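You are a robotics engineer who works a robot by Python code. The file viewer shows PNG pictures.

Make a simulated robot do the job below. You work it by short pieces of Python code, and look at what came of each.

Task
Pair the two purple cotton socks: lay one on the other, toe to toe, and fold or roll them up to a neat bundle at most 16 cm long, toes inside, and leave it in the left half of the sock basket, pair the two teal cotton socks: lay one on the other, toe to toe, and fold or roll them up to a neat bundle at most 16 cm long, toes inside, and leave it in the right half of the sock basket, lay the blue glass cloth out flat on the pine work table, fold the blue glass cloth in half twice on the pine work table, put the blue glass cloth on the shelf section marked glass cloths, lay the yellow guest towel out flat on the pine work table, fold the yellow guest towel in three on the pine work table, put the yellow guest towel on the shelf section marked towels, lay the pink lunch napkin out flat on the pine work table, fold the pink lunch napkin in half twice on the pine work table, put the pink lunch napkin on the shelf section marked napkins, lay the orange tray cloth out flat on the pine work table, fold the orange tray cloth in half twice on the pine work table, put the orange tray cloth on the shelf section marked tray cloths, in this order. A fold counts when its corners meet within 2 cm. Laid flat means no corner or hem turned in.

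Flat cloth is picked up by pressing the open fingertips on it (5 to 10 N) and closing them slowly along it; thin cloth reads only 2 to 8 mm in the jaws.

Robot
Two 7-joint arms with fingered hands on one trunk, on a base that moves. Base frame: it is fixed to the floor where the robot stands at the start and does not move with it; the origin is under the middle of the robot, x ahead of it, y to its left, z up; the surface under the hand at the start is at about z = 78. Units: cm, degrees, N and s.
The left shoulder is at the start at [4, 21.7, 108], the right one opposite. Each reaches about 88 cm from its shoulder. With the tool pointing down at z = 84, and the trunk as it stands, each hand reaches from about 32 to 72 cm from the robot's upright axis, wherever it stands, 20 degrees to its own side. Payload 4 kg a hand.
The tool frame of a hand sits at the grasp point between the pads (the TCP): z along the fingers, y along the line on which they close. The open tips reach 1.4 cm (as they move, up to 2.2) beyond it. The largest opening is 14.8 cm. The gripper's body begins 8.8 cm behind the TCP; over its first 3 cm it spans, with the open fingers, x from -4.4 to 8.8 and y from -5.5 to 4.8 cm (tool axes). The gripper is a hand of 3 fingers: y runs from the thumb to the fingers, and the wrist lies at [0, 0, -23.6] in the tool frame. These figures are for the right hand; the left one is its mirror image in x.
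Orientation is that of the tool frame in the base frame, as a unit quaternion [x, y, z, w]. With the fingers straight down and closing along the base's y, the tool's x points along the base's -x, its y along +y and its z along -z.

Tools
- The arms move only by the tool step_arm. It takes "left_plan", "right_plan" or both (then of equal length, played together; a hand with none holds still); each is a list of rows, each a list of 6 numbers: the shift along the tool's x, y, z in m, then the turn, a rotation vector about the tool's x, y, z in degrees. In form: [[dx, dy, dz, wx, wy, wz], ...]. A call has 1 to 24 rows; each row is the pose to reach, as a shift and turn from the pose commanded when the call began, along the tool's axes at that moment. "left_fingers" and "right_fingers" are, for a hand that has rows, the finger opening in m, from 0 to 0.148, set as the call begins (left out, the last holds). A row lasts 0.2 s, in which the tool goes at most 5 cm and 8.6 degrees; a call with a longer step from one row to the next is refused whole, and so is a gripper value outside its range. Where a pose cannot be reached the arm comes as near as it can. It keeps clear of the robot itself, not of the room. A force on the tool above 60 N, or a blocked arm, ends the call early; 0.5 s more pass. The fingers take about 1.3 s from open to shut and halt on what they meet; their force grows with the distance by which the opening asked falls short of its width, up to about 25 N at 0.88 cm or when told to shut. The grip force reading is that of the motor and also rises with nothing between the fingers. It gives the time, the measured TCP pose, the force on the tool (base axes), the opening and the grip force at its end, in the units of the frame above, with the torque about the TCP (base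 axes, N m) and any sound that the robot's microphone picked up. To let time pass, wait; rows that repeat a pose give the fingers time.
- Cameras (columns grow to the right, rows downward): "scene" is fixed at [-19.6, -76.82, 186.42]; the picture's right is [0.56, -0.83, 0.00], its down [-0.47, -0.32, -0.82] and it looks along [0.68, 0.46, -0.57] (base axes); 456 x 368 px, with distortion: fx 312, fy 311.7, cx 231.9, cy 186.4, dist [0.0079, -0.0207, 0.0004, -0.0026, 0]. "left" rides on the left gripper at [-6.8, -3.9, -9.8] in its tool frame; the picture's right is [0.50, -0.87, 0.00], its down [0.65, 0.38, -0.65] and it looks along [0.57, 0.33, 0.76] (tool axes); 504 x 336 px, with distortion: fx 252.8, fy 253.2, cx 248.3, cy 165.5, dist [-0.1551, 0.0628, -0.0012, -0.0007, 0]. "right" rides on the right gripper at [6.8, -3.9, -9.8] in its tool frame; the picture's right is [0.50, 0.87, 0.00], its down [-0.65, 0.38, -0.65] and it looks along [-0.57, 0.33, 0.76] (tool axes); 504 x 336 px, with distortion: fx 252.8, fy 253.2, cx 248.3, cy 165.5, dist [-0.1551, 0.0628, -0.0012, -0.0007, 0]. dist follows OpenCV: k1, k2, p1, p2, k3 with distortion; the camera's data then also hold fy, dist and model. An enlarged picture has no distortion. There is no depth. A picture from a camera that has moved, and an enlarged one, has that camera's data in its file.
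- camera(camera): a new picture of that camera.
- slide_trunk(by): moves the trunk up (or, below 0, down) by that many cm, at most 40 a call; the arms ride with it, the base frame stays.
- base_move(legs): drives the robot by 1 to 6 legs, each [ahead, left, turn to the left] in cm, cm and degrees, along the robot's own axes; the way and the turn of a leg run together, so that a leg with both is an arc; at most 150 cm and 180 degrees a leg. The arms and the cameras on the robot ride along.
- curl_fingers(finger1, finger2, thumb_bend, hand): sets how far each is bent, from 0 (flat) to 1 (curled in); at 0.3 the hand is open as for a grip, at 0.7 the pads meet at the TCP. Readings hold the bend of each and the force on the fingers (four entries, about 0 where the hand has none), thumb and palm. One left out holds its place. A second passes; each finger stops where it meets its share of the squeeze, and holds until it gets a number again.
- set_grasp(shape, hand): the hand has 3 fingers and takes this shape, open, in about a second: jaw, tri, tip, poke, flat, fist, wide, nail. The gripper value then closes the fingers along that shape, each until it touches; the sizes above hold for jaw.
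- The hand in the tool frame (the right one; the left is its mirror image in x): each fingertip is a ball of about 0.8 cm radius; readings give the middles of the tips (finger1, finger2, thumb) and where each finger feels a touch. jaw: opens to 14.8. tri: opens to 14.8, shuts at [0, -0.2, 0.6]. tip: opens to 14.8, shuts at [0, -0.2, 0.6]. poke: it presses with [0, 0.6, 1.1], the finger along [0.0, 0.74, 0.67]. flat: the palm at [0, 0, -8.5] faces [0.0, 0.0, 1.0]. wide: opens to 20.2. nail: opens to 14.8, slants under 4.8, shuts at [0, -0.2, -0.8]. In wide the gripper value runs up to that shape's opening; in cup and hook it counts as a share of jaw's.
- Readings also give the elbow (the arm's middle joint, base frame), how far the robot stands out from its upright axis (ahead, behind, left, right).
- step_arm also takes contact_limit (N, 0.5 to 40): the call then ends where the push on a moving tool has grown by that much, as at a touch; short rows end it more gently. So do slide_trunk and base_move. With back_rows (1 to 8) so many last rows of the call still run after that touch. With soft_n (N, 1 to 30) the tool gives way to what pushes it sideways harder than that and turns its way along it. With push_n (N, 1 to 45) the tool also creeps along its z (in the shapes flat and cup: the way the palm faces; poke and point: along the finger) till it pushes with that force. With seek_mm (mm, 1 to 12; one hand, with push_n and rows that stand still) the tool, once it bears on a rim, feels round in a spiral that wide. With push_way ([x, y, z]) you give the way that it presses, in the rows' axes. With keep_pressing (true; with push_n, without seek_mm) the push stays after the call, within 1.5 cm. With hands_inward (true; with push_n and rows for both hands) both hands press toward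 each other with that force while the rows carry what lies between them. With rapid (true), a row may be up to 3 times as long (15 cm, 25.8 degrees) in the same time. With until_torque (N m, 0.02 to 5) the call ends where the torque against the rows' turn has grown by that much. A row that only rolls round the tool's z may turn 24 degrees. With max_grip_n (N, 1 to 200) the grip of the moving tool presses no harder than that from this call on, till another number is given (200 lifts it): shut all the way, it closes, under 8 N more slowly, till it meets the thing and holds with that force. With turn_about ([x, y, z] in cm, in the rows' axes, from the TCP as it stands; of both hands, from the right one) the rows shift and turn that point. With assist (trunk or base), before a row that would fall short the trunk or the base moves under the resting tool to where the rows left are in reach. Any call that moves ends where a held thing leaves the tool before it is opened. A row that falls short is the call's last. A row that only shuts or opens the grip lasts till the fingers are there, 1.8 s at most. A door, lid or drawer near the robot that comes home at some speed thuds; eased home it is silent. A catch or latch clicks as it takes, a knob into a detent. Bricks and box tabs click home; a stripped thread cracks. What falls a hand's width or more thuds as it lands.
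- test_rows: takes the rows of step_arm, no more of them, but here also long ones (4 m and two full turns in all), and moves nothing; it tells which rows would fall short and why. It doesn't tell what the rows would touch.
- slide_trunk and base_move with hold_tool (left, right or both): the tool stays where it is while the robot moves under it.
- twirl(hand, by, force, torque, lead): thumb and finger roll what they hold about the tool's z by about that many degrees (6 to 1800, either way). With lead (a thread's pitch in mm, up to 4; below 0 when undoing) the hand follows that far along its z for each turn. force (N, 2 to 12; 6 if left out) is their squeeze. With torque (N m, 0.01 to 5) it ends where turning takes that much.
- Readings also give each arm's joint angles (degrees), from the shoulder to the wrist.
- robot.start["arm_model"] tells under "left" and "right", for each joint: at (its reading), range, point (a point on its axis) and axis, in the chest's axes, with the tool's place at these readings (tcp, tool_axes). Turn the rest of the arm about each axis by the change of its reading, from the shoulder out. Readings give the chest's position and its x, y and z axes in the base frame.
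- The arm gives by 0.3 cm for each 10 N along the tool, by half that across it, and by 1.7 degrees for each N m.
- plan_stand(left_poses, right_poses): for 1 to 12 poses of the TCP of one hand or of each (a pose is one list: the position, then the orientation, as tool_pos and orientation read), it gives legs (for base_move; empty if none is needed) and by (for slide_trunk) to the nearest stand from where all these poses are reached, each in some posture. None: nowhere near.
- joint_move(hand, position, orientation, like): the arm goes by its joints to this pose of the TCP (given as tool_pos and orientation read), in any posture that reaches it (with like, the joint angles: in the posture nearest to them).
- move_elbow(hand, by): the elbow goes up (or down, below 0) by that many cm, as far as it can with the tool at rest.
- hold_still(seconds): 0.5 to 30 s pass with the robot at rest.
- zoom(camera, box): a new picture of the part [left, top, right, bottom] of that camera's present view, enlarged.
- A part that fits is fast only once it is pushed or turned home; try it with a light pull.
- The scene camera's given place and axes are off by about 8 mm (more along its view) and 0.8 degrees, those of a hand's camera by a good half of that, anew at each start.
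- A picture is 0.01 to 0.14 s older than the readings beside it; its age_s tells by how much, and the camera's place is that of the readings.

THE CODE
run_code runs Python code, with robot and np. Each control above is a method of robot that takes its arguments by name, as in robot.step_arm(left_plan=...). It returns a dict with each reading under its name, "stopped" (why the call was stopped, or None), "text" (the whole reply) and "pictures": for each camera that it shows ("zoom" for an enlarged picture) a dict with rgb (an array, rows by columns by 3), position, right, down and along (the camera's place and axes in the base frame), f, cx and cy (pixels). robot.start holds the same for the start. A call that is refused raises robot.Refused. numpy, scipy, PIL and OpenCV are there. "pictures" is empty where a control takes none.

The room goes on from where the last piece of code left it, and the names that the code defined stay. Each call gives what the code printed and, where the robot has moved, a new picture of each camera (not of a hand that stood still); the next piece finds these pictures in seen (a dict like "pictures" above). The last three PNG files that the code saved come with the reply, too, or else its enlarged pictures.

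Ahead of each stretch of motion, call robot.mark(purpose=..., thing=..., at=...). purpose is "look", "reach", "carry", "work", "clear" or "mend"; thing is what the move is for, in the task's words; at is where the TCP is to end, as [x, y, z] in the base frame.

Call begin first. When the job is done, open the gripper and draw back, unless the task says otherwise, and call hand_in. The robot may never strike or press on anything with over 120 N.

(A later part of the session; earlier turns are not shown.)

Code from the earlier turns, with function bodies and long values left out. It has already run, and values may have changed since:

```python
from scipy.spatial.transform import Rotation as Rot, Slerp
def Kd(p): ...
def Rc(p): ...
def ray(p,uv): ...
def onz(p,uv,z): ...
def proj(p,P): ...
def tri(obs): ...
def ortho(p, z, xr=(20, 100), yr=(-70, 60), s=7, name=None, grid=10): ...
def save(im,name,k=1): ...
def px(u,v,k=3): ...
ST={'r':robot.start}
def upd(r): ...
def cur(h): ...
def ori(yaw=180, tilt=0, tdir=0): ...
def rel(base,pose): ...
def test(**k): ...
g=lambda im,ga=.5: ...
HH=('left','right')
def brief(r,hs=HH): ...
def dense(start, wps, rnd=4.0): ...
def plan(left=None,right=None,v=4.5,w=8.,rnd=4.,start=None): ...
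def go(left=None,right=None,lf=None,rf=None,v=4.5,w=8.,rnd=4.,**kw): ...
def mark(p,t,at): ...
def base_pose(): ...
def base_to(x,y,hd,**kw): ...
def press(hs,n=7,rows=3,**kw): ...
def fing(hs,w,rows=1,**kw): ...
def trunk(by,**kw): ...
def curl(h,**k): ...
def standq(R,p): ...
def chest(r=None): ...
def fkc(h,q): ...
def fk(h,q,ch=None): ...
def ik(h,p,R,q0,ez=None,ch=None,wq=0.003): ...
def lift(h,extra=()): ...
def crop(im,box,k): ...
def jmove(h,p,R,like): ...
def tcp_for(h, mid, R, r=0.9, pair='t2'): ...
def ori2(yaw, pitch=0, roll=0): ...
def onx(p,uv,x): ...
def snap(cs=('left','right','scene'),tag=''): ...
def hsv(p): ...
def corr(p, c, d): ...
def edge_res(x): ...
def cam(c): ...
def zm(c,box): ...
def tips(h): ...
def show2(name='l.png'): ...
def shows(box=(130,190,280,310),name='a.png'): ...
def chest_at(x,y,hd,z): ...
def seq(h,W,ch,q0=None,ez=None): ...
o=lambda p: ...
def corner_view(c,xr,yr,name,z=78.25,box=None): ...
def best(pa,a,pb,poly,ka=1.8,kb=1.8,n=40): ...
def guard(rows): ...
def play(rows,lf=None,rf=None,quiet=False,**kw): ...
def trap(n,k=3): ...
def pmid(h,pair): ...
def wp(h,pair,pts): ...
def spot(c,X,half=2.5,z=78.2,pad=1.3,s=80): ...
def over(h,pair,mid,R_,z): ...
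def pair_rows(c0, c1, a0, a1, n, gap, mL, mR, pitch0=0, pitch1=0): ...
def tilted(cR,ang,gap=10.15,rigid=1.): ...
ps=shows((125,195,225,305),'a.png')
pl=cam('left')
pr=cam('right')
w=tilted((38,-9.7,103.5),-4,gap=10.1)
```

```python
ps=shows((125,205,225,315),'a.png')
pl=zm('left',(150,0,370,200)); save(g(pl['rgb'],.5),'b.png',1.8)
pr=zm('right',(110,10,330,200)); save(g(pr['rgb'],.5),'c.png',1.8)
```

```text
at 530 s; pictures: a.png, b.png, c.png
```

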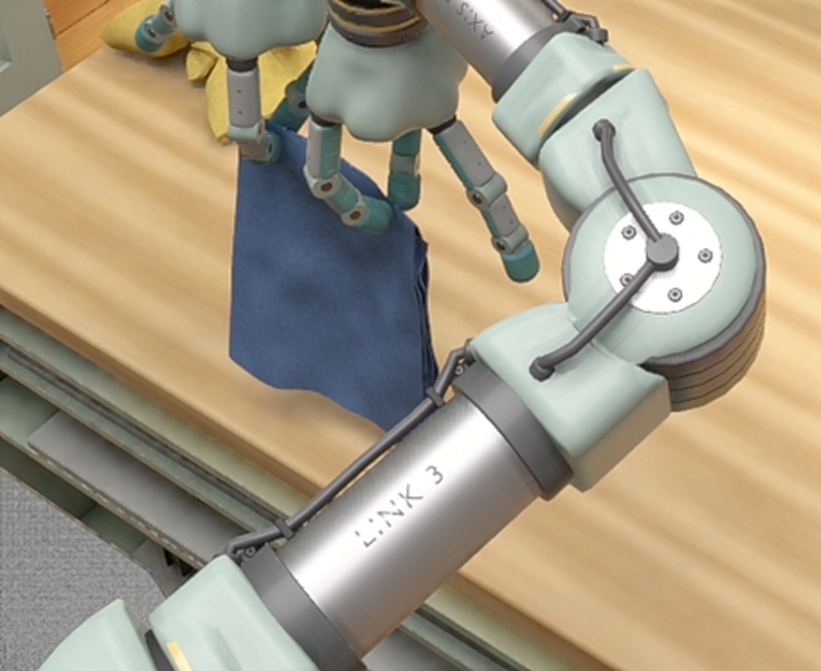

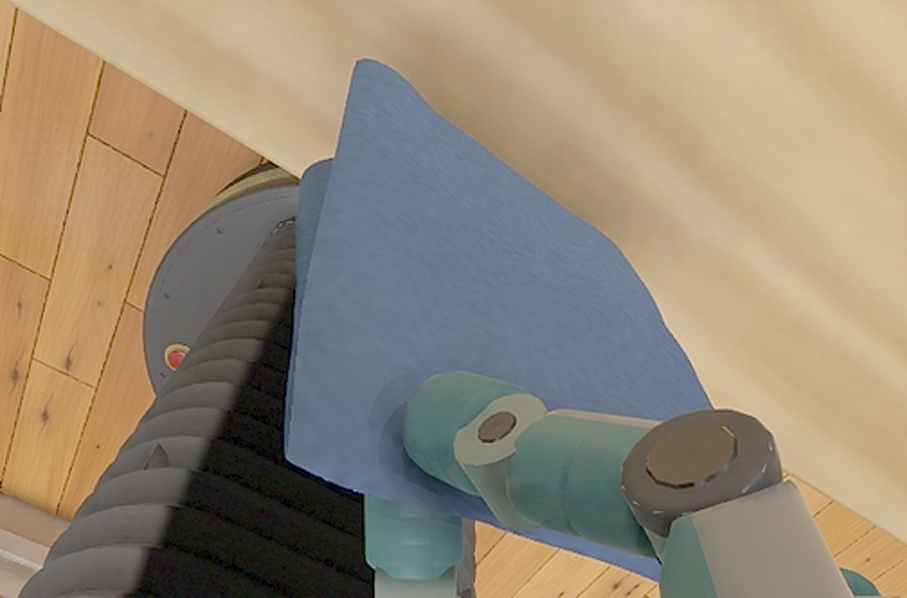

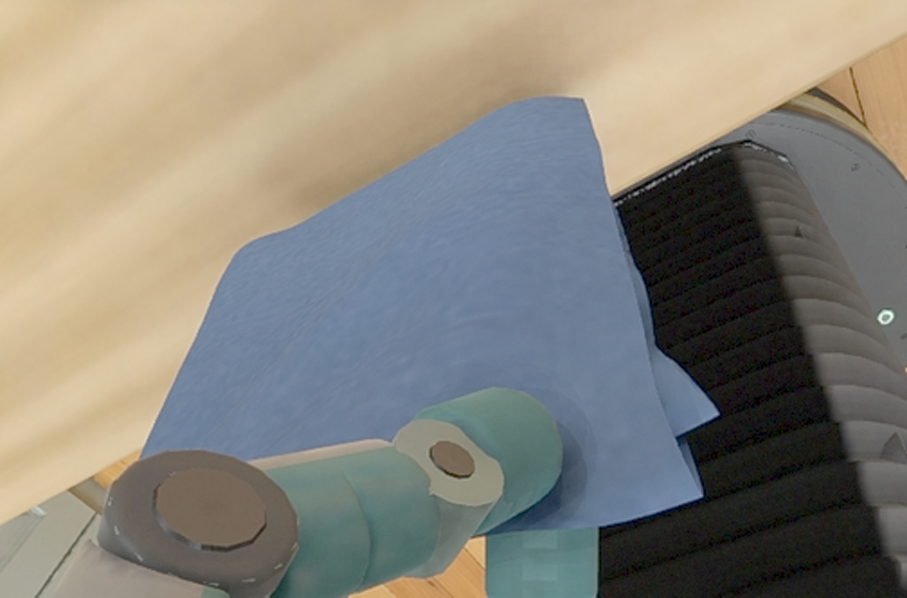

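```python
print('near',tri([(ps,px(231,354,1.8)),(pl,px(305,169,1.8))]))
print('far',tri([(pr,px(236,252,1.8)),(pl,px(359,60,1.8))]))
print(tips('left')[1:].mean(0),tips('right')[1:].mean(0))
```

```text
near (array([35.07,  5.92, 83.11]), [0.09078783312952693, 0.09078783312951014])
far (array([40.07,  5.68, 82.59]), [0.21001787889907442, 0.21001787889908446])
[ 38.1    0.15 104.19] [ 38.03  -9.93 103.4 ]
at 530 s; pictures: none, as the robot has not moved
```

```python
path=[(29.8,101.,.7),(29.8,93.,.7),(35.,89.7,.6),(46,85.2,.5),(56.8,82.2,.4)]
WL=wp('left','t2',[((x_,0.25,z_+e_/2),ori2(150,0)) for x_,z_,e_ in path])
WR=wp('right','t2',[((x_,-9.85,z_-e_/2),ori2(210,0)) for x_,z_,e_ in path])
r=test(left=WL,right=WR)
if 'every row is in reach' in r['text']:
    mark('work','blue glass cloth',WR[-1][0])
    go(left=WL,right=WR,v=2.3,rnd=2.5)
    pr=zm('right',(305,225,360,275)); save(g(pr['rgb'],.55),'a.png',1.8)
    p2=cam('right'); save(g(ortho(p2,78.25,(34,60),(-16,10),31,grid=2)[0],.7),'b.png')
    ps=zm('scene',(148,245,178,272)); save(g(ps['rgb'],.6),'c.png',1.8)
```

```text
every row is in reach
left fingertips at the last pose, as now bent (base frame): [[57.4, 11.5, 83.9], [55.9, 0.1, 82.4], [57.6, 0.5, 82.7]]
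right fingertips at the last pose, as now bent (base frame): [[57.3, -19.4, 82.4], [56.0, -9.5, 81.9], [57.6, -9.9, 82.1]]
L p [57.31, 0.58, 82.82] F [-0.6, 0.7, 0.9] w 9.63 g 0.0 q [91, -1, -104, 34, -109, 100, -27] el [32, 13, 109]
R p [57.12, -9.91, 82.3] F [0.0, 0.4, 0.4] w 8.01 g 0.2 q [87, 0, -90, 36, -126, 106, -28] el [32, -24, 108]
at 537 s; pictures: scene, right, left, a.png, b.png, c.png
```

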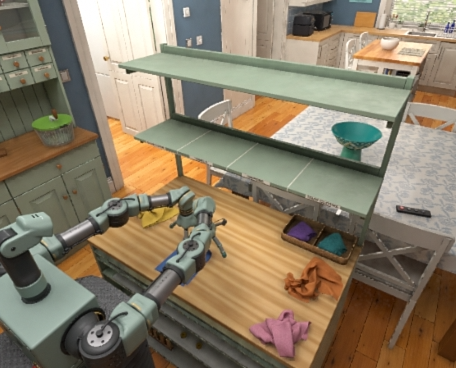

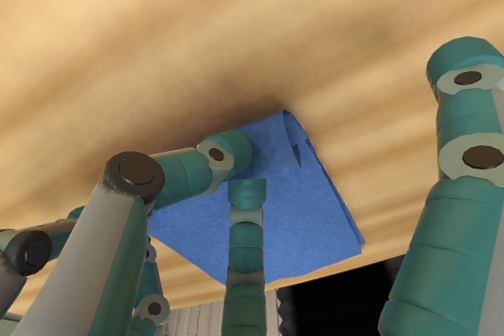

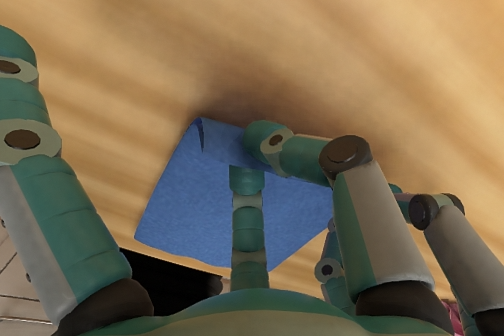

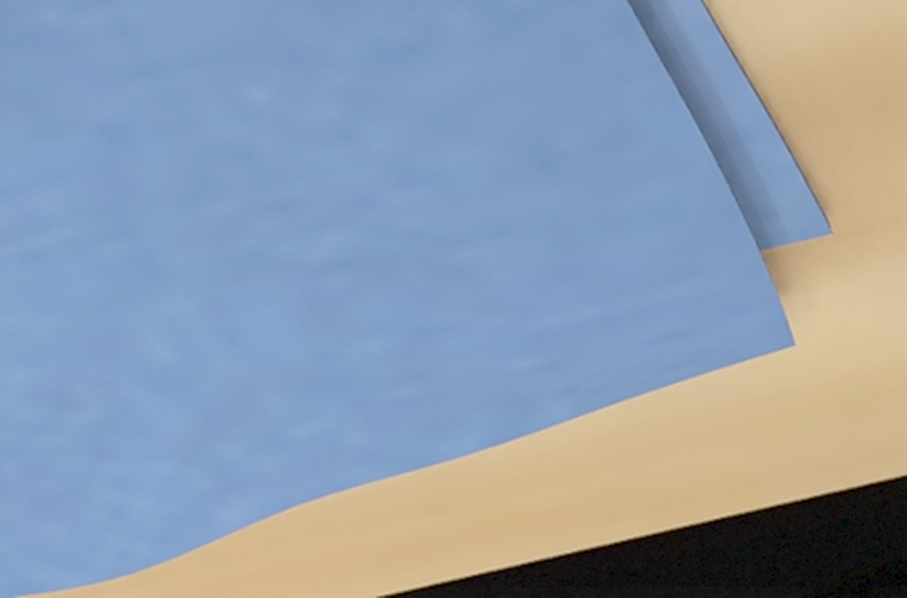

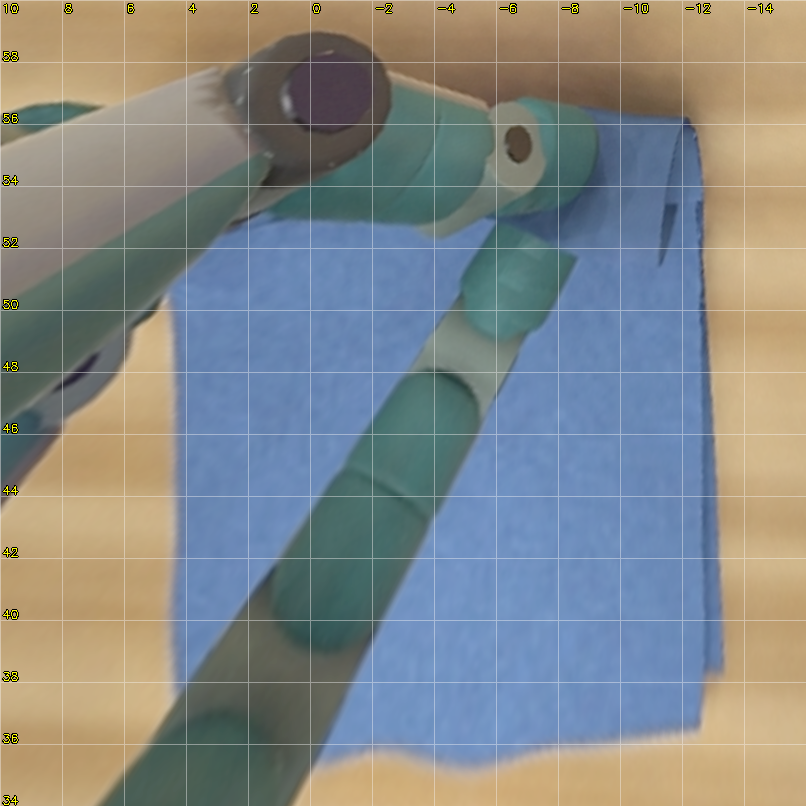

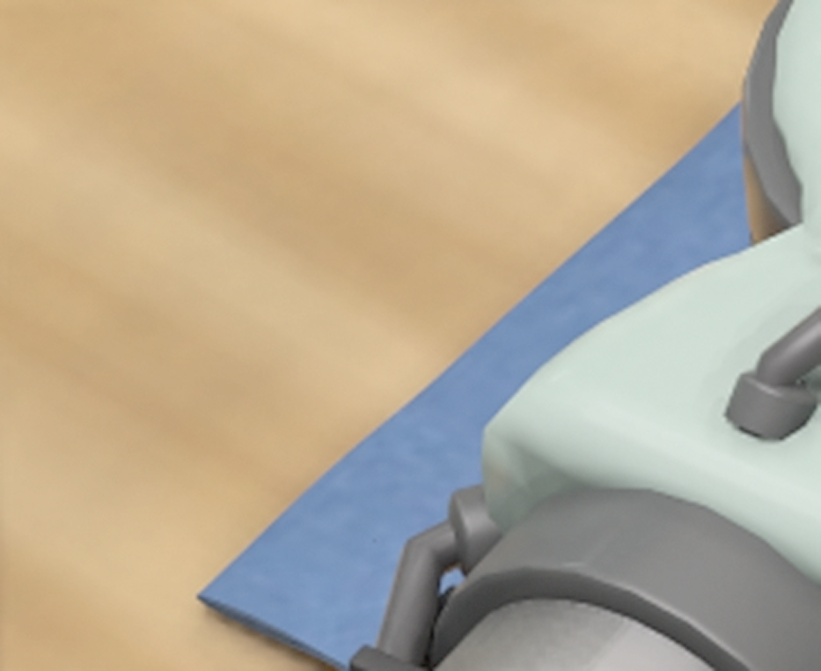

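```python
mark('clear','blue glass cloth',(48,-13,90))
curl('left',thumb_bend=.55); curl('right',thumb_bend=.55)
pL,RL=cur('left'); pR,RR=cur('right')
WL=[(pL+[3,0,-.3],ori2(150,10)),(pL+[1,.7,5],ori2(150,10)),(np.array([46,2.5,89.]),ori(150))]
WR=[(pR+[3,0,-.1],ori2(210,10)),(pR+[1,-.7,5],ori2(210,10)),(np.array([46,-11.5,89.]),ori(210))]
r=test(left=WL,right=WR)
if 'every row is in reach' in r['text']:
    go(left=WL,right=WR,rnd=1.5,v=3)
    ps=shows((135,225,225,305),'a.png')
```

```text
left bend [0.06, 0.75, 0.55] tips [[-9.34, 5.48, -1.01], [-0.09, 0.02, -0.07], [0.04, -3.46, 0.61]] w 11.57 g 0.0 ff [0.1, 0.0, 0.0, 0.1, 0.0, 0.1] F [0.9, 0.7, 0.3] None
right bend [0.2, 0.75, 0.55] tips [[8.09, 4.76, 0.0], [0.13, 0.02, -0.1], [0.03, -3.49, 0.61]] w 10.01 g 0.2 ff [0.0, 0.0, 0.0, 0.1, 0.0, 0.0] F [0.5, 0.3, -0.2] None
every row is in reach
left fingertips at the last pose, as now bent (base frame): [[46.0, 13.5, 90.1], [46.0, 2.7, 89.2], [49.1, 0.8, 88.5]]
right fingertips at the last pose, as now bent (base frame): [[46.1, -20.9, 89.1], [46.2, -11.6, 89.1], [49.2, -9.8, 88.5]]
L p [46.0, 2.64, 89.1] F [-0.2, 0.9, -0.7] w 11.63 g 0.1 q [101, 19, -101, 85, -110, 100, 3] el [31, 26, 116]
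R p [46.04, -11.63, 89.0] F [0.5, -0.8, -0.3] w 10.07 g 0.0 q [92, 19, -86, 84, -128, 116, -3] el [31, -36, 111]
at 542 s; pictures: scene, right, left, a.png
```

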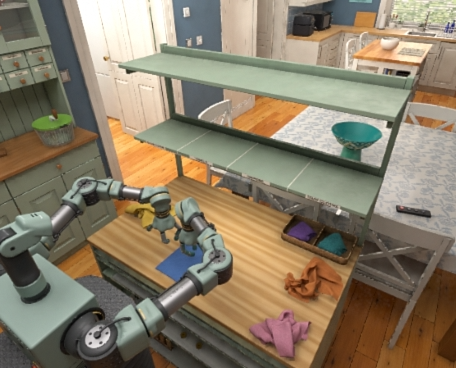

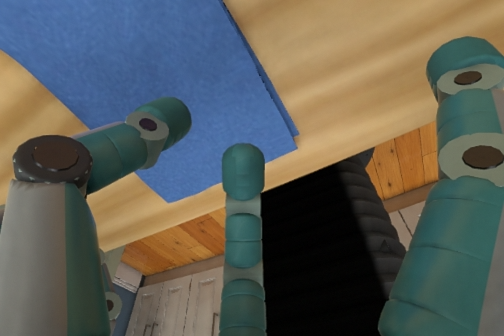

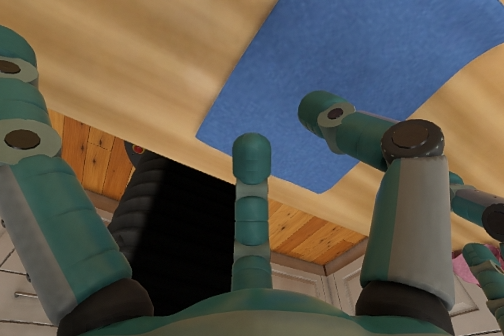

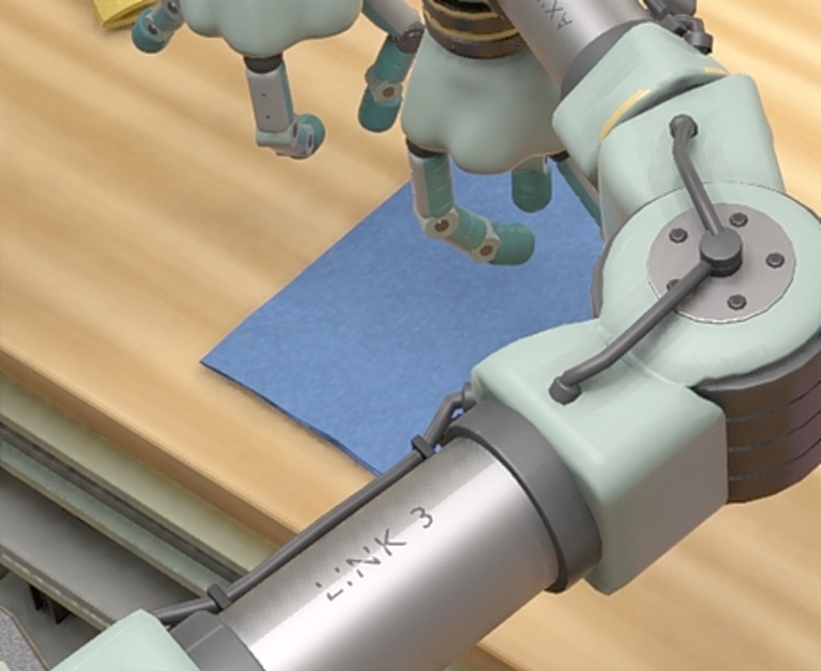

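```python
pr=zm('right',(270,115,320,165)); save(g(pr['rgb'],.55),'a.png',1.8)
pl=zm('left',(295,165,350,205)); save(g(pl['rgb'],.55),'b.png',1.8)
a_=ortho(cam('left'),78.35,(33,63),(-18,10),15,grid=2)[0]; b_=ortho(cam('right'),78.35,(33,63),(-18,10),15,grid=2)[0]
save(g(np.hstack([a_,b_]),.7),'c.png',1.2)
```

```text
at 542 s; pictures: a.png, b.png, c.png
```

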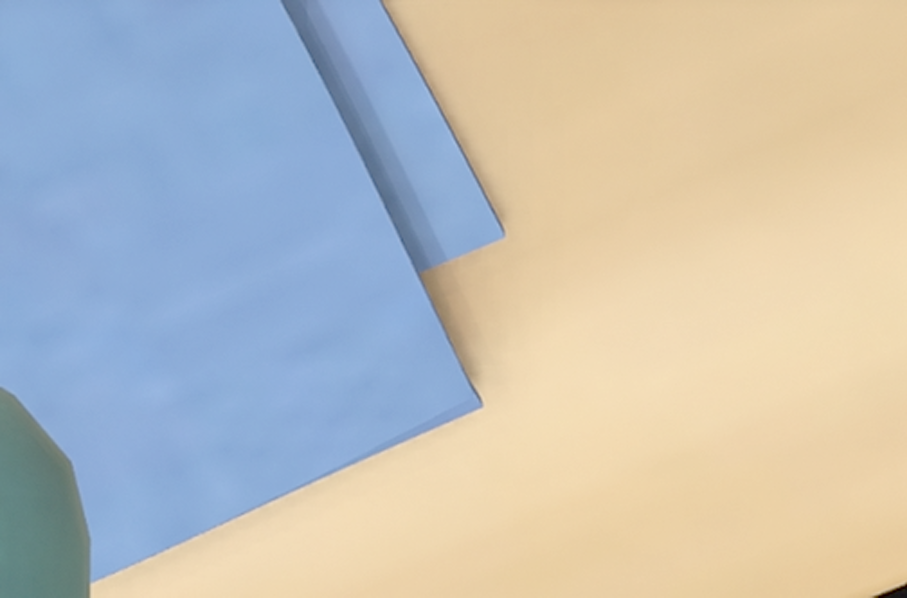

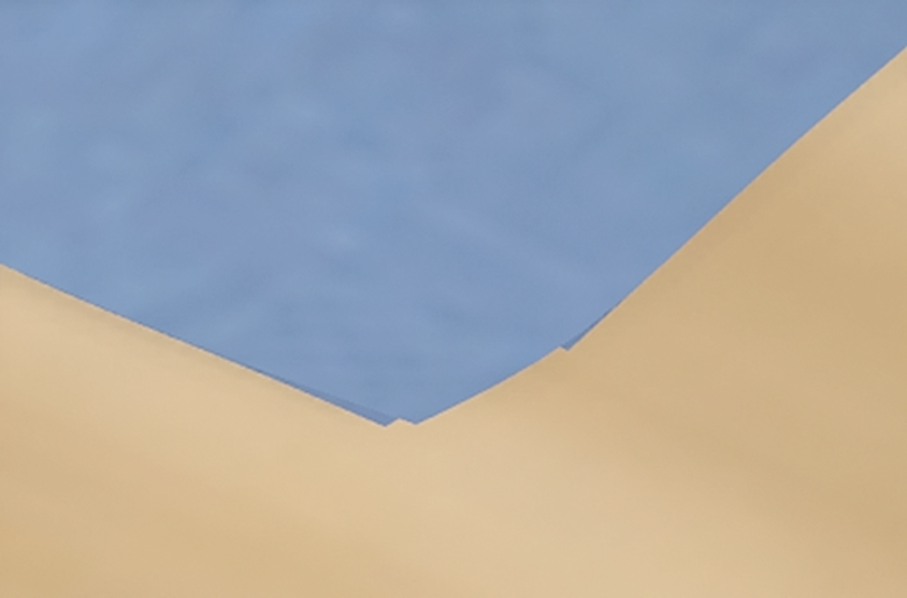

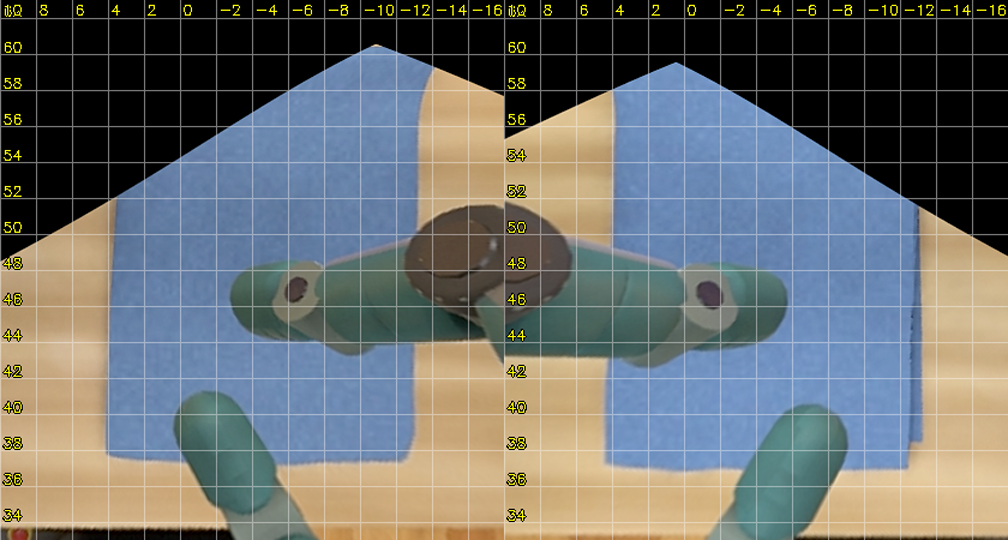

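```python
c1=tri([(pr,px(476,395,1.8)),(pl,px(416,424,1.8))]); c2=tri([(pr,px(482,406,1.8)),(pl,px(385,426,1.8))]); c3=tri([(pr,px(505,236,1.8)),(pl,px(568,350,1.8))])
print(c1,c2,c3,np.linalg.norm(c1[0]-c3[0]),np.linalg.norm(c2[0]-c3[0]))
def orit(h,tilt,toe):
    # thumb on top, idle finger outward, fingers lean forward by tilt and inward by toe (about the pinch line)
    s=1 if h=='right' else -1
    return Rot.from_rotvec([0,-np.radians(tilt),0])*Rot.from_rotvec([np.radians(toe*s),0,0])*ori(180+30*s)
for bx,cz in [(-22,109.5),(-28,109.5),(-25,100)]:
  for tilt,toe in [(60,20),(70,25),(80,25)]:
    ch=chest_at(bx,-4.6,0,cz)
    Ws=[(np.array([32.,-10.5,z_]),orit('right',t_,toe*t_/tilt)) for z_,t_ in [(86,0),(85,tilt*.33),(82,tilt*.66),(77,tilt)]]
    o=seq('right',Ws,ch,ez=cz-14)
    print(bx,cz,tilt,toe,[(q.round(0).tolist(),round(e,1)) for q,e,_ in o[-2:]],o[-1][2][3].round(0))
```

```text
(array([ 37.47, -12.5 ,  78.67]), [0.18907492807371956, 0.1890749280737133]) (array([ 37.18, -12.46,  78.47]), [0.18378907655387258, 0.18378907655385618]) (array([ 38.58, -13.27,  78.36]), [0.1814066464707375, 0.18140664647074178]) 1.385401536730371 1.6157787009775013
-22 109.5 60 20 [([94.0, 29.0, -115.0, 118.0, -161.0, 70.0, 56.0], 0.6), ([5.0, 5.0, -8.0, 112.0, -161.0, 60.0, -57.0], 5.8)] [-12. -29.  74.]
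-22 109.5 70 25 [([94.0, 32.0, -114.0, 118.0, -161.0, 65.0, 54.0], 2.9), ([1.0, -13.0, 4.0, 113.0, -161.0, 61.0, -83.0], 2.1)] [-15. -18.  74.]
-22 109.5 80 25 [([92.0, 33.0, -112.0, 118.0, -161.0, 64.0, 49.0], 5.3), ([-1.0, -4.0, -7.0, 112.0, -161.0, 42.0, -69.0], 0.0)] [-16. -23.  73.]
-28 109.5 60 20 [([77.0, 30.0, -91.0, 106.0, -161.0, 77.0, 30.0], 0.1), ([25.0, 22.0, -31.0, 101.0, -161.0, 54.0, -28.0], 4.9)] [ -7. -38.  79.]
-28 109.5 70 25 [([89.0, 31.0, -109.0, 107.0, -161.0, 60.0, 48.0], 1.3), ([11.0, -5.0, -2.0, 102.0, -161.0, 55.0, -71.0], 1.8)] [-14. -23.  74.]
-28 109.5 80 25 [([88.0, 32.0, -108.0, 107.0, -161.0, 58.0, 46.0], 3.6), ([9.0, 0.0, -11.0, 101.0, -161.0, 37.0, -60.0], 0.0)] [-16. -26.  74.]
-25 100 60 20 [([79.0, 31.0, -76.0, 116.0, -161.0, 97.0, 18.0], 0.1), ([70.0, 41.0, -80.0, 116.0, -161.0, 62.0, 22.0], 5.3)] [  7. -48.  91.]
-25 100 70 25 [([88.0, 35.0, -92.0, 120.0, -161.0, 81.0, 34.0], 0.2), ([17.0, 13.0, -14.0, 116.0, -161.0, 62.0, -47.0], 4.4)] [ -8. -34.  67.]
-25 100 80 25 [([103.0, 32.0, -112.0, 120.0, -161.0, 68.0, 53.0], 1.9), ([8.0, -15.0, 5.0, 117.0, -161.0, 63.0, -85.0], 2.3)] [-13. -17.  65.]
at 542 s; pictures: none, as the robot has not moved
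```

```python
rng=np.random.default_rng(0)
def sols(h,p_,R_,ch,ezs,n=4,q0=None):
    out=[]
    for ez in ezs:
        best_=None
        for k in range(n):
            qq=np.array(q0 if q0 is not None else [60,25,-70,70,-110,40,-40.])+rng.normal(0,15,7)*(k>0)
            q,e,pts=ik(h,p_,R_,qq,ez,ch)
            if best_ is None or e<best_[1]-.02: best_=(q,e,pts)
            if e<.05: break
        out.append(best_)
    return out
for bx,cz in [(-34,109.5),(-42,109.5)]:
  for tilt,toe in [(65,20),(65,32),(80,20),(80,32)]:
    ch=chest_at(bx,-4.6,0,cz)
    print(bx,cz,tilt,toe)
    for q,e,pts in sols('right',np.array([32,-10.5,78.]),orit('right',tilt,toe),ch,(80,90,100)): print('   ',q.round(0),round(e,1),pts[3].round(0))
```

```text
-34 109.5 65 20
    [  25.   10.  -20.   90. -161.   48.  -44.] 3.7 [-12. -31.  78.]
    [  26.   10.  -20.   90. -161.   48.  -43.] 3.7 [-12. -32.  78.]
    [  26.   11.  -21.   90. -161.   48.  -42.] 3.7 [-12. -32.  79.]
-34 109.5 65 32
    [  31.   18.  -32.   91. -156.   44.  -31.] 0.0 [-10. -36.  81.]
    [  39.   28.  -52.   90. -161.   34.   -5.] 0.1 [ -7. -41.  85.]
    [  41.   28.  -53.   90. -161.   34.   -3.] 0.2 [ -7. -41.  86.]
-34 109.5 80 20
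    [  17.  -17.    7.   91. -161.   43.  -85.] 0.0 [-17. -16.  77.]
    [  17.  -20.   11.   91. -160.   46.  -92.] 0.0 [-17. -14.  78.]
    [  17.  -20.   11.   91. -160.   46.  -92.] 0.0 [-17. -14.  78.]
-34 109.5 80 32
    [  27.   19.  -34.   87. -153.   21.  -33.] 0.0 [-12. -36.  79.]
    [  29.   22.  -40.   87. -161.   18.  -19.] 0.0 [-11. -38.  80.]
    [  29.   22.  -40.   87. -161.   18.  -18.] 0.1 [-11. -38.  81.]
-42 109.5 65 20
    [  42.   12.  -36.   70. -161.   39.  -26.] 1.8 [-12. -32.  85.]
    [  43.   13.  -38.   70. -161.   38.  -24.] 1.8 [-12. -33.  85.]
    [  44.   14.  -40.   70. -161.   38.  -21.] 1.8 [-12. -33.  85.]
-42 109.5 65 32
    [  39.    8.  -22.   67. -143.   43.  -56.] 0.0 [-13. -30.  83.]
    [  52.   22.  -60.   67. -138.   22.  -16.] 0.0 [-10. -37.  89.]
    [  63.   25.  -83.   67. -161.   12.   30.] 0.0 [ -8. -39.  94.]
-42 109.5 80 20
    [  31.   -1.  -14.   70. -161.   24.  -51.] 0.0 [-17. -25.  80.]
    [  31.   -1.  -14.   70. -161.   24.  -51.] 0.0 [-17. -25.  80.]
    [  73.   19. -117.   70.  -22.  -49.  -60.] 0.0 [ -5. -36.  98.]
-42 109.5 80 32
    [  37.   11.  -29.   64. -116.   20.  -75.] 0.0 [-14. -31.  82.]
    [  45.   19.  -53.   64. -134.    4.  -28.] 0.0 [-12. -36.  86.]
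    [  72.   22. -115.   64.  -55.  -35.  -39.] 0.0 [ -5. -37.  98.]
at 542 s; pictures: none, as the robot has not moved
```

```python
ch=chest_at(2.5,0,0,133)
for X,Z,tilt,toe in [(92,139,85,20),(91,139,85,25),(90,139,85,28),(89,139,80,28),(88,138,80,32),(80,125,75,30),(70,118.5,80,32),(70,118.5,65,32),(84,119,55,25),(86,119,55,20),(80,119,40,25)]:
    print(X,Z,tilt,toe)
    for q,e,pts in sols('right',np.array([X,-6,Z]),orit('right',tilt,toe),ch,(115,135),q0=[80,15,-60,30,-130,20,-30.]): print('   ',q.round(0),round(e,1),pts[3].round(0))
print(ST['r'].keys())
print({k:v for k,v in ST['r'].items() if 'stands' in k or 'reach' in k or 'robot' in k})
```

```text
92 139 85 20
    [  87.   -4.  -15.   22. -148.   29.  -58.] 0.3 [ 43. -18. 135.]
    [  92.   -2.  -47.   16. -117.   22.  -53.] 0.1 [ 43. -18. 137.]
91 139 85 25
    [  85.   -3.  -12.   27. -143.   36.  -68.] 0.2 [ 43. -19. 133.]
    [  90.    3.  -49.   24. -110.   26.  -58.] 0.0 [ 43. -21. 135.]
90 139 85 28
    [  83.   -2.  -10.   32. -143.   41.  -71.] 0.1 [ 43. -20. 132.]
    [  89.    7.  -55.   31. -104.   26.  -57.] 0.0 [ 43. -24. 134.]
89 139 80 28
    [  83.   -2.  -10.   37. -152.   50.  -65.] 0.1 [ 43. -20. 132.]
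    [  90.    9.  -57.   36. -114.   33.  -46.] 0.0 [ 43. -25. 135.]
88 138 80 32
    [  80.   -0.  -10.   40. -147.   53.  -70.] 0.1 [ 43. -21. 130.]
    [  89.   12.  -61.   39. -102.   32.  -52.] 0.0 [ 43. -27. 134.]
80 125 75 30
    [  58.   13.  -29.   77. -155.   55.  -38.] 0.0 [ 38. -28. 117.]
    [  89.   29.  -94.   77. -159.   22.   38.] 0.0 [ 40. -37. 133.]
70 118.5 80 32
    [  39.   19.  -29.  102. -161.   51.  -31.] 0.3 [ 31. -32. 108.]
    [  43.   25.  -36.  101. -161.   46.  -21.] 0.5 [ 31. -35. 110.]
70 118.5 65 32
    [  54.   28.  -45.  101. -157.   60.  -12.] 0.0 [ 34. -37. 115.]
    [  82.   38.  -90.  101. -161.   38.   35.] 0.1 [ 37. -42. 129.]
84 119 55 25
    [  67.    4.  -23.   52. -161.   68.  -45.] 0.0 [ 41. -23. 122.]
    [  91.   17.  -99.   52. -101.   30.   -9.] 0.0 [ 42. -29. 134.]
86 119 55 20
    [  72.    2.  -30.   44. -161.   62.  -39.] 0.0 [ 42. -22. 124.]
    [  91.   12.  -98.   43. -105.   34.  -10.] 0.0 [ 43. -26. 134.]
80 119 40 25
    [  72.    6.  -29.   54. -161.   87.  -42.] 0.0 [ 42. -24. 124.]
    [  91.   18.  -89.   53. -104.   54.  -18.] 0.0 [ 42. -30. 134.]
dict_keys(['stopped', 'text', 'clock', 'left_tool_pos', 'left_orientation', 'left_wrist_force', 'left_ft_torque', 'left_gripper_width', 'left_finger_force', 'left_shape', 'left_bend', 'left_finger forces', 'left_fingertips', 'left_joint angles', 'left_elbow', 'right_tool_pos', 'right_orientation', 'right_wrist_force', 'right_ft_torque', 'right_gripper_width', 'right_finger_force', 'right_shape', 'right_bend', 'right_finger forces', 'right_fingertips', 'right_joint angles', 'right_elbow', "left joints allow a turn about the tool's z of", "right joints allow a turn about the tool's z of", 'trunk travel left (down, up)', 'robot x, y, heading', 'stands out', 'chest position',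 'chest axes', 'stops so far', 'pictures'])
{'robot x, y, heading': [-8.27, -5.44, 0.1], 'stands out': [64.0, 27.6, 38.1, 37.3]}
at 542 s; pictures: none, as the robot has not moved
```

```python
tl=np.array(ST['r']['left_fingertips'])[2]; tr=np.array(ST['r']['right_fingertips'])[2]
RL=ori(150); RR=ori(210)
qL=np.array([43.5,0.6,0])-RL.apply(tl); qR=np.array([43.5,-9.3,0])-RR.apply(tr); qL[2]=qR[2]=80.4
mark('reach','blue glass cloth',qR)
go(left=[(qL+[0,0,2],RL),(qL,RL)],right=[(qR+[0,0,2],RR),(qR,RR)],rnd=1.5,v=3.5)
mark('carry','blue glass cloth',qR+[-7.8,0,-.5])
sl_=[0,0,0,0]+list(-7.8*trap(8,2))
rowsL=[rel(cur('left'),(cur('left')[0]+[s_,0,0],cur('left')[1])) for s_ in sl_]
rowsR=[rel(cur('right'),(cur('right')[0]+[s_,0,0],cur('right')[1])) for s_ in sl_]
r=upd(robot.step_arm(left_plan=rowsL,right_plan=rowsR,push_n=3)); brief(r,HH)
print(tips('left'),tips('right'))
ps=shows((130,235,210,315),'a.png')
```

```text
L p [40.37, 2.29, 80.2] F [0.6, -0.8, -0.8] w 11.63 g 0.1 q [91, 22, -102, 99, -119, 94, 18] el [31, 28, 110]
R p [40.42, -10.97, 80.42] F [-0.4, 0.4, -1.5] w 10.07 g 0.0 q [82, 22, -88, 98, -134, 110, 10] el [30, -37, 105]
L p [32.56, 2.36, 79.58] F [0.6, 0.5, 2.6] w 11.67 g 0.0 q [90, 25, -102, 117, -125, 95, 33] el [30, 30, 109]
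R p [32.74, -11.01, 79.72] F [2.1, 0.2, 4.6] w 10.13 g 0.1 q [79, 24, -88, 116, -138, 112, 24] el [30, -39, 103]
[[32.47 13.19 80.55]
 [32.59  2.45 79.65]
 [35.69  0.57 79.03]] [[ 32.64 -20.4   79.73]
 [ 32.79 -11.13  79.82]
 [ 36.01  -9.18  79.1 ]]
at 547 s; pictures: scene, right, left, a.png
```

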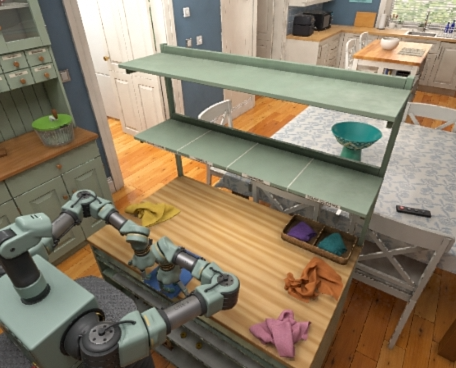

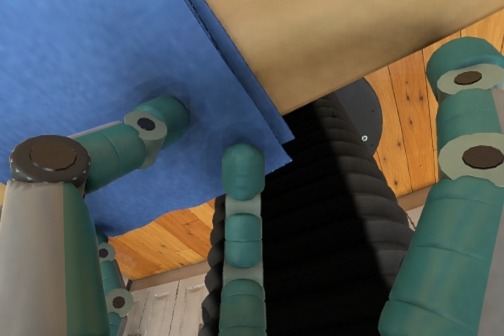

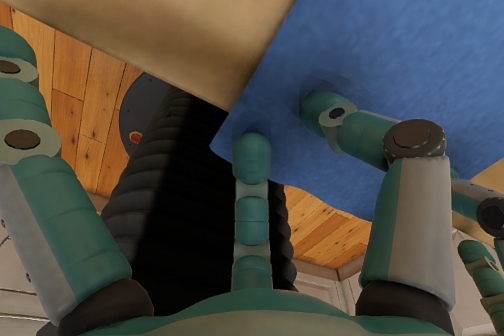

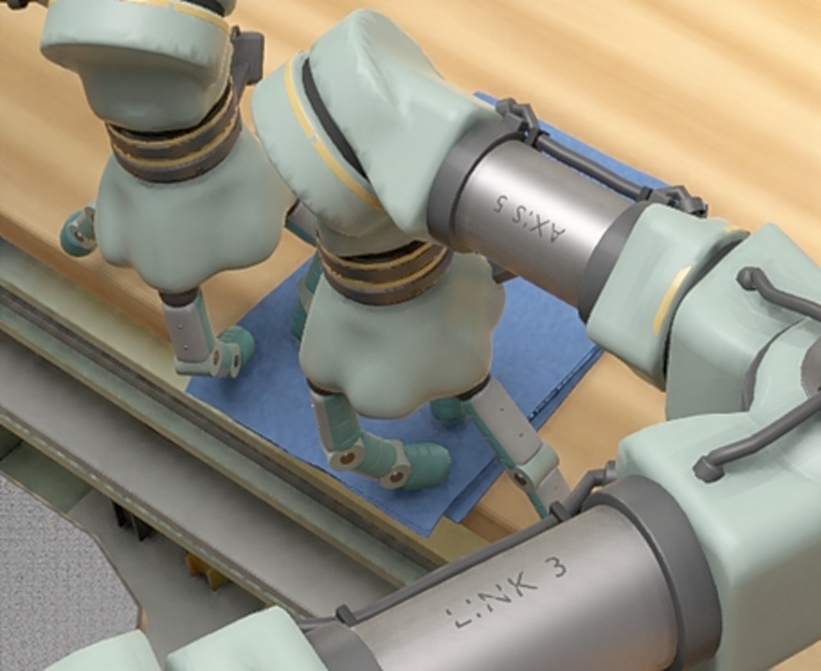

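```python
def guard(rows):
    for h,v in rows.items():
        sx=1 if h=='right' else -1
        T=np.array(ST['r'][h+'_fingertips'])
        body=np.array([[6.8*sx,-3.9,-9.8],[4.4,4.8,-10],[-4.4,4.8,-10],[0,-5.5,-10],[0,0,-23.6]])
        pp=cur(h)[0]
        for p_,R_ in v:
            assert np.linalg.norm(p_-pp)<15 and -15<p_[0]<100 and -75<p_[1]<52 and 70<p_[2]<146, ('TCP outside the work space',h,p_); pp=p_
            for P,m_,nm in ((p_+R_.apply(T),.3,'tip'),(p_+R_.apply(body),2.5,'body')):
                assert not ((P[:,0]>33.6-m_)&(P[:,2]<78+m_)).any(), (nm+' in the table',h,p_)
                assert not ((P[:,0]>73-m_)&(P[:,2]<117+m_)&(P[:,2]>113-m_)).any(), (nm+' in the shelf',h,p_)
                assert not ((P[:,0]>69-m_)&(P[:,2]>149-m_)).any(), (nm+' in the upper shelf',h,p_)
mark('clear','blue glass cloth',(1,-12,86))
pL,RL=cur('left'); pR,RR=cur('right')
go(left=[(pL+[0,0,1.5],RL),(pL+[1,2,7],ori2(165,0,-10))],right=[(pR+[0,0,1.5],RR),(pR+[1,-2,7],ori2(195,0,10))],lf=8.5,rf=8.5,rnd=1)
base_to(-40,-4.3,0)
def orii(h,tilt,toe):
    # thumb on top, finger 1 below, idle finger 2 inward
    s=1 if h=='right' else -1
    return Rot.from_rotvec([0,-np.radians(tilt),0])*Rot.from_rotvec([np.radians(toe*s),0,0])*ori(180-30*s)
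print(cur('left')[0],cur('right')[0],ST['r']['right_bend'],ST['r']['right_fingertips'])
ps=shows((130,235,210,315),'a.png')
for tilt,toe in [(70,32),(78,32)]:
    WW={h:[(np.array([14,-4.3+s*9,83.]),orii(h,20,24)),(np.array([24,-4.3+s*7,77.]),orii(h,tilt,toe)),(np.array([31.5,-4.3+s*6.3,77.5]),orii(h,tilt,toe))] for h,s in (('left',1),('right',-1))}
    test(**WW)
```

```text
L p [33.59, 4.33, 86.62] F [0.2, 0.6, 0.3] w 8.5 g 0.0 q [92, 35, -91, 119, -116, 95, 40] el [27, 36, 110]
R p [33.83, -13.19, 86.55] F [-0.3, -0.3, -0.1] w 8.52 g 0.1 q [79, 33, -75, 118, -129, 113, 32] el [28, -44, 104]
base [-40.11, -3.41, -0.1] None
[ 1.59  5.43 86.74] [  1.84 -11.89  86.61] [0.47, 0.47, 0.47] [[4.41, 2.52, 0.58], [-4.24, 2.54, 0.57], [-0.01, -5.1, 0.7]]
every row is in reach
left fingertips at the last pose, as now bent (base frame): [[31.8, 3.9, 72.6], [29.6, -2.5, 78.2], [34.8, 4.0, 80.9]]
right fingertips at the last pose, as now bent (base frame): [[31.8, -12.7, 72.7], [29.5, -6.3, 78.2], [34.8, -12.7, 81.0]]
left hand would fall short: row 2, 3 (row 2: joint 5 at its end (1 is at the shoulder); short by 5.5 cm and 28.0 degrees; another posture of the arm reaches the last pose; with assist the robot looks for a place from which the rows are in reach)
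right hand would fall short: row 2 (row 2: joint 5 at its end (1 is at the shoulder); short by 5.0 cm and 25.0 degrees; another posture of the arm reaches the last pose; with assist the robot looks for a place from which the rows are in reach)
left fingertips at the last pose, as now bent (base frame): [[32.5, 3.9, 72.7], [29.5, -2.5, 77.9], [34.3, 4.0, 81.4]]
right fingertips at the last pose, as now bent (base frame): [[32.4, -12.7, 72.8], [29.5, -6.3, 77.9], [34.2, -12.7, 81.4]]
at 551 s; pictures: scene, right, left, a.png
```

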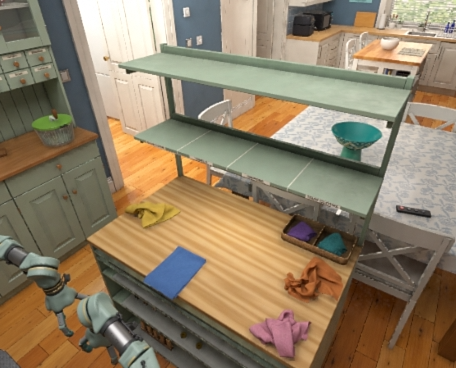

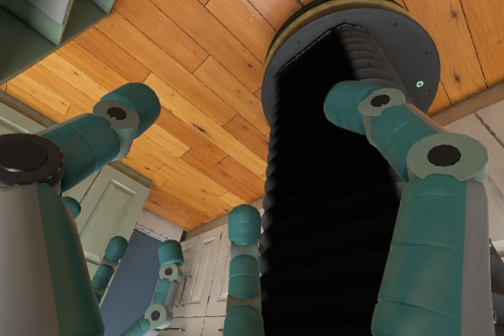

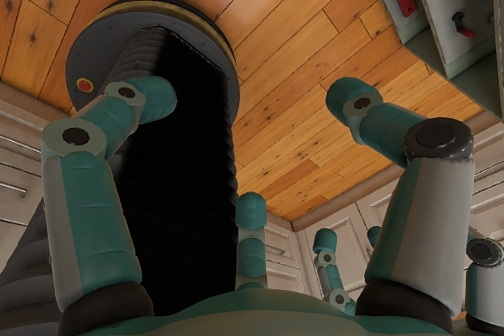

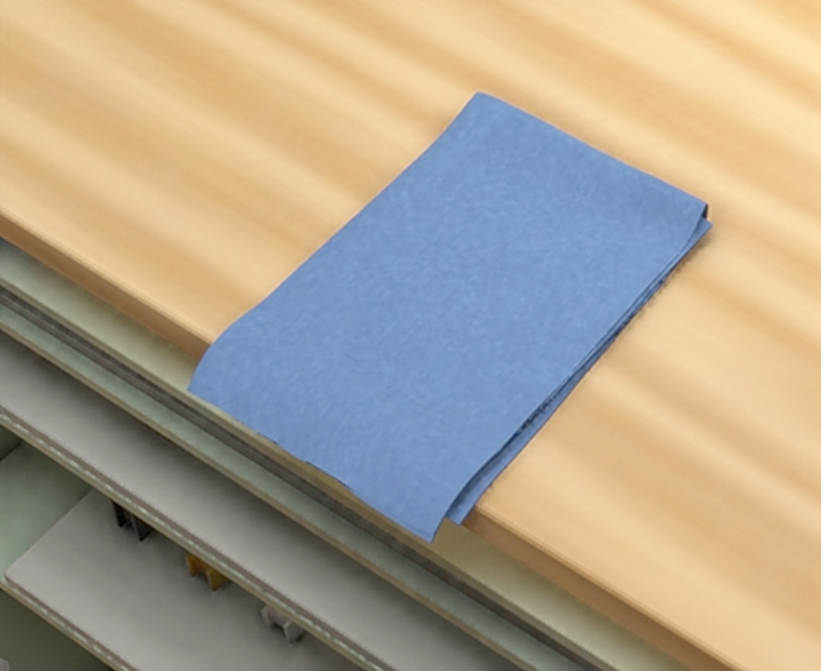

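```python
yc=-4.3
WW={h:[(np.array([14,yc+s*9,83.]),orii(h,20,24)),(np.array([25,yc+s*6.8,77.]),orii(h,70,32))] for h,s in (('left',1),('right',-1))}
r=test(**plan(**WW))
if 'every row is in reach' in r['text']:
    mark('reach','blue glass cloth',WW['right'][-1][0])
    go(**WW)
    ps=shows((130,235,210,315),'a.png')
    pl=cam('left'); save(g(pl['rgb'],.6),'b.png',2)
    pr=cam('right'); save(g(pr['rgb'],.6),'c.png',2)
```

```text
every row is in reach
left fingertips at the last pose, as now bent (base frame): [[25.3, 4.4, 72.1], [23.1, -2.0, 77.7], [28.4, 4.5, 80.4]]
right fingertips at the last pose, as now bent (base frame): [[25.3, -13.1, 72.2], [23.0, -6.7, 77.7], [28.3, -13.1, 80.5]]
L p [25.09, 2.67, 76.75] F [-0.6, 0.5, -0.1] w 8.49 g 0.1 q [29, 22, -38, 92, -160, 34, 39] el [-17, 30, 81]
R p [25.08, -11.19, 76.97] F [0.4, 0.7, -0.3] w 8.49 g 0.2 q [31, 26, -42, 93, -161, 31, 46] el [-17, -40, 82]
at 555 s; pictures: scene, right, left, a.png, b.png, c.png
```

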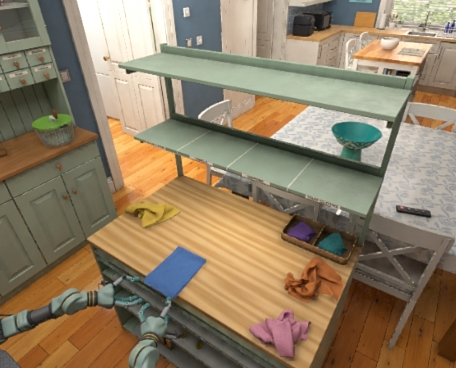

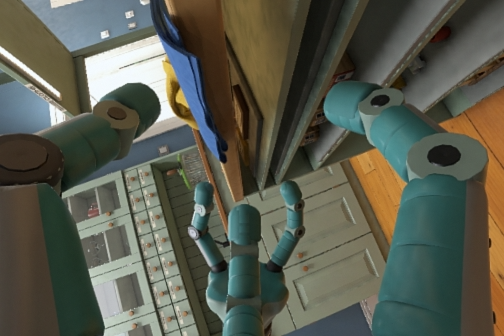

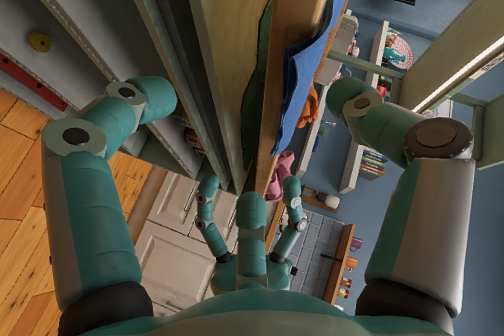

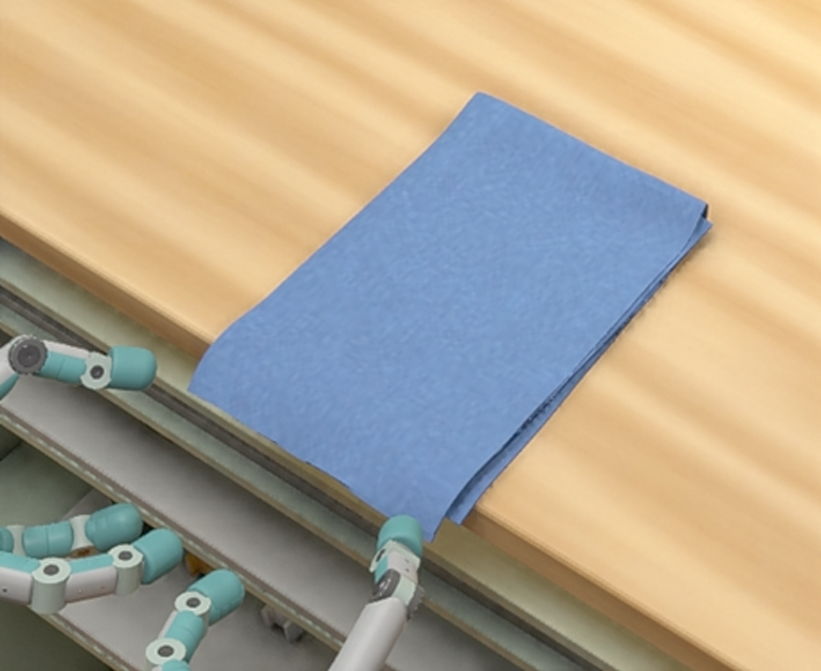

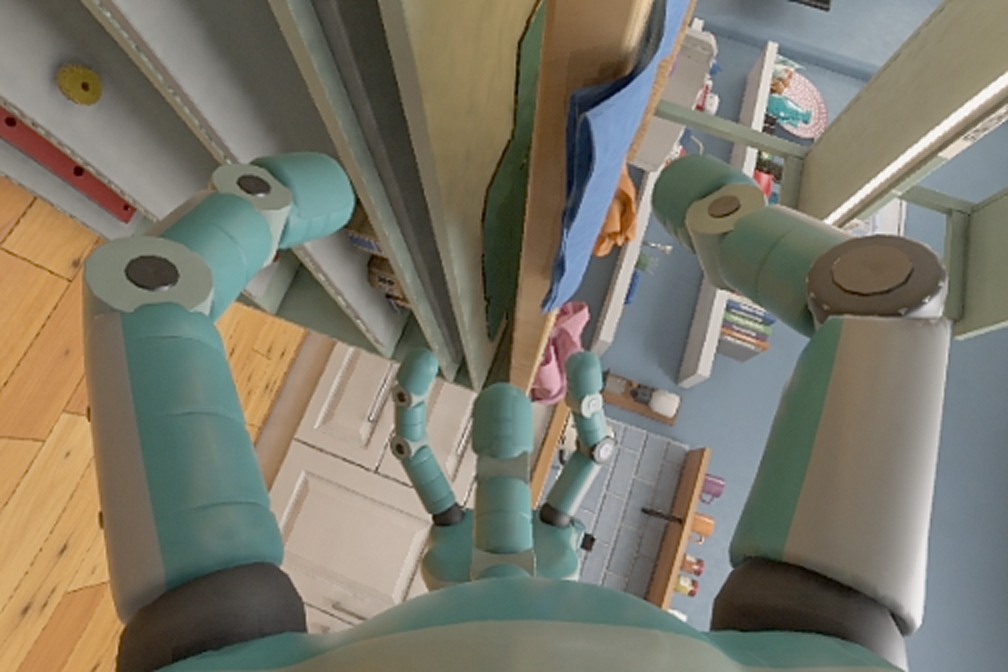

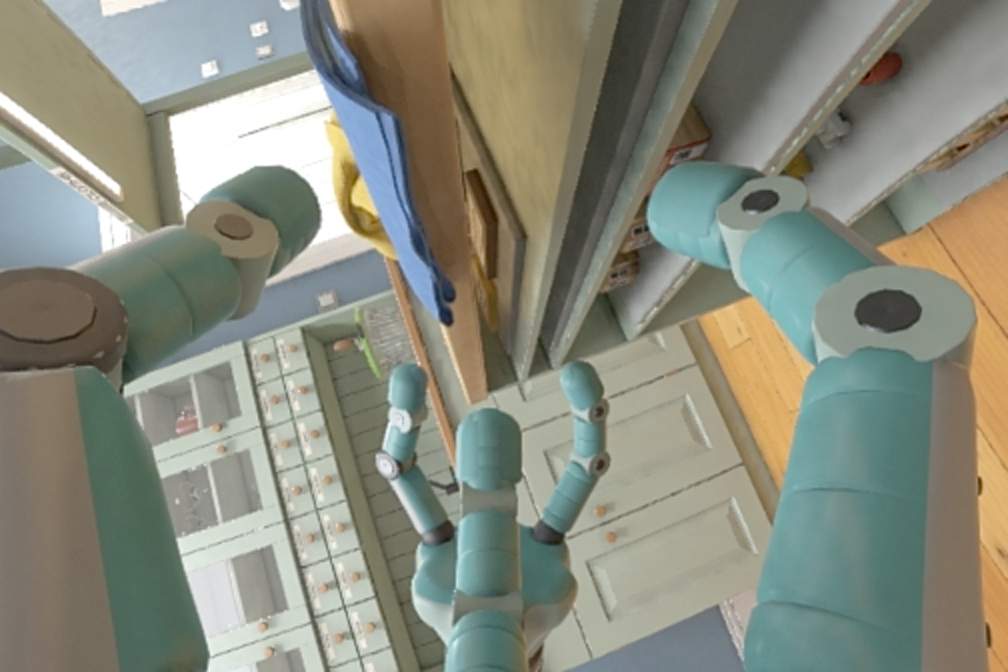

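```python
pr=zm('right',(150,10,240,100)); save(g(pr['rgb'],.55),'a.png',1.8)
pl=zm('left',(255,5,345,95)); save(g(pl['rgb'],.55),'b.png',1.8)
```

```text
at 555 s; pictures: a.png, b.png
```

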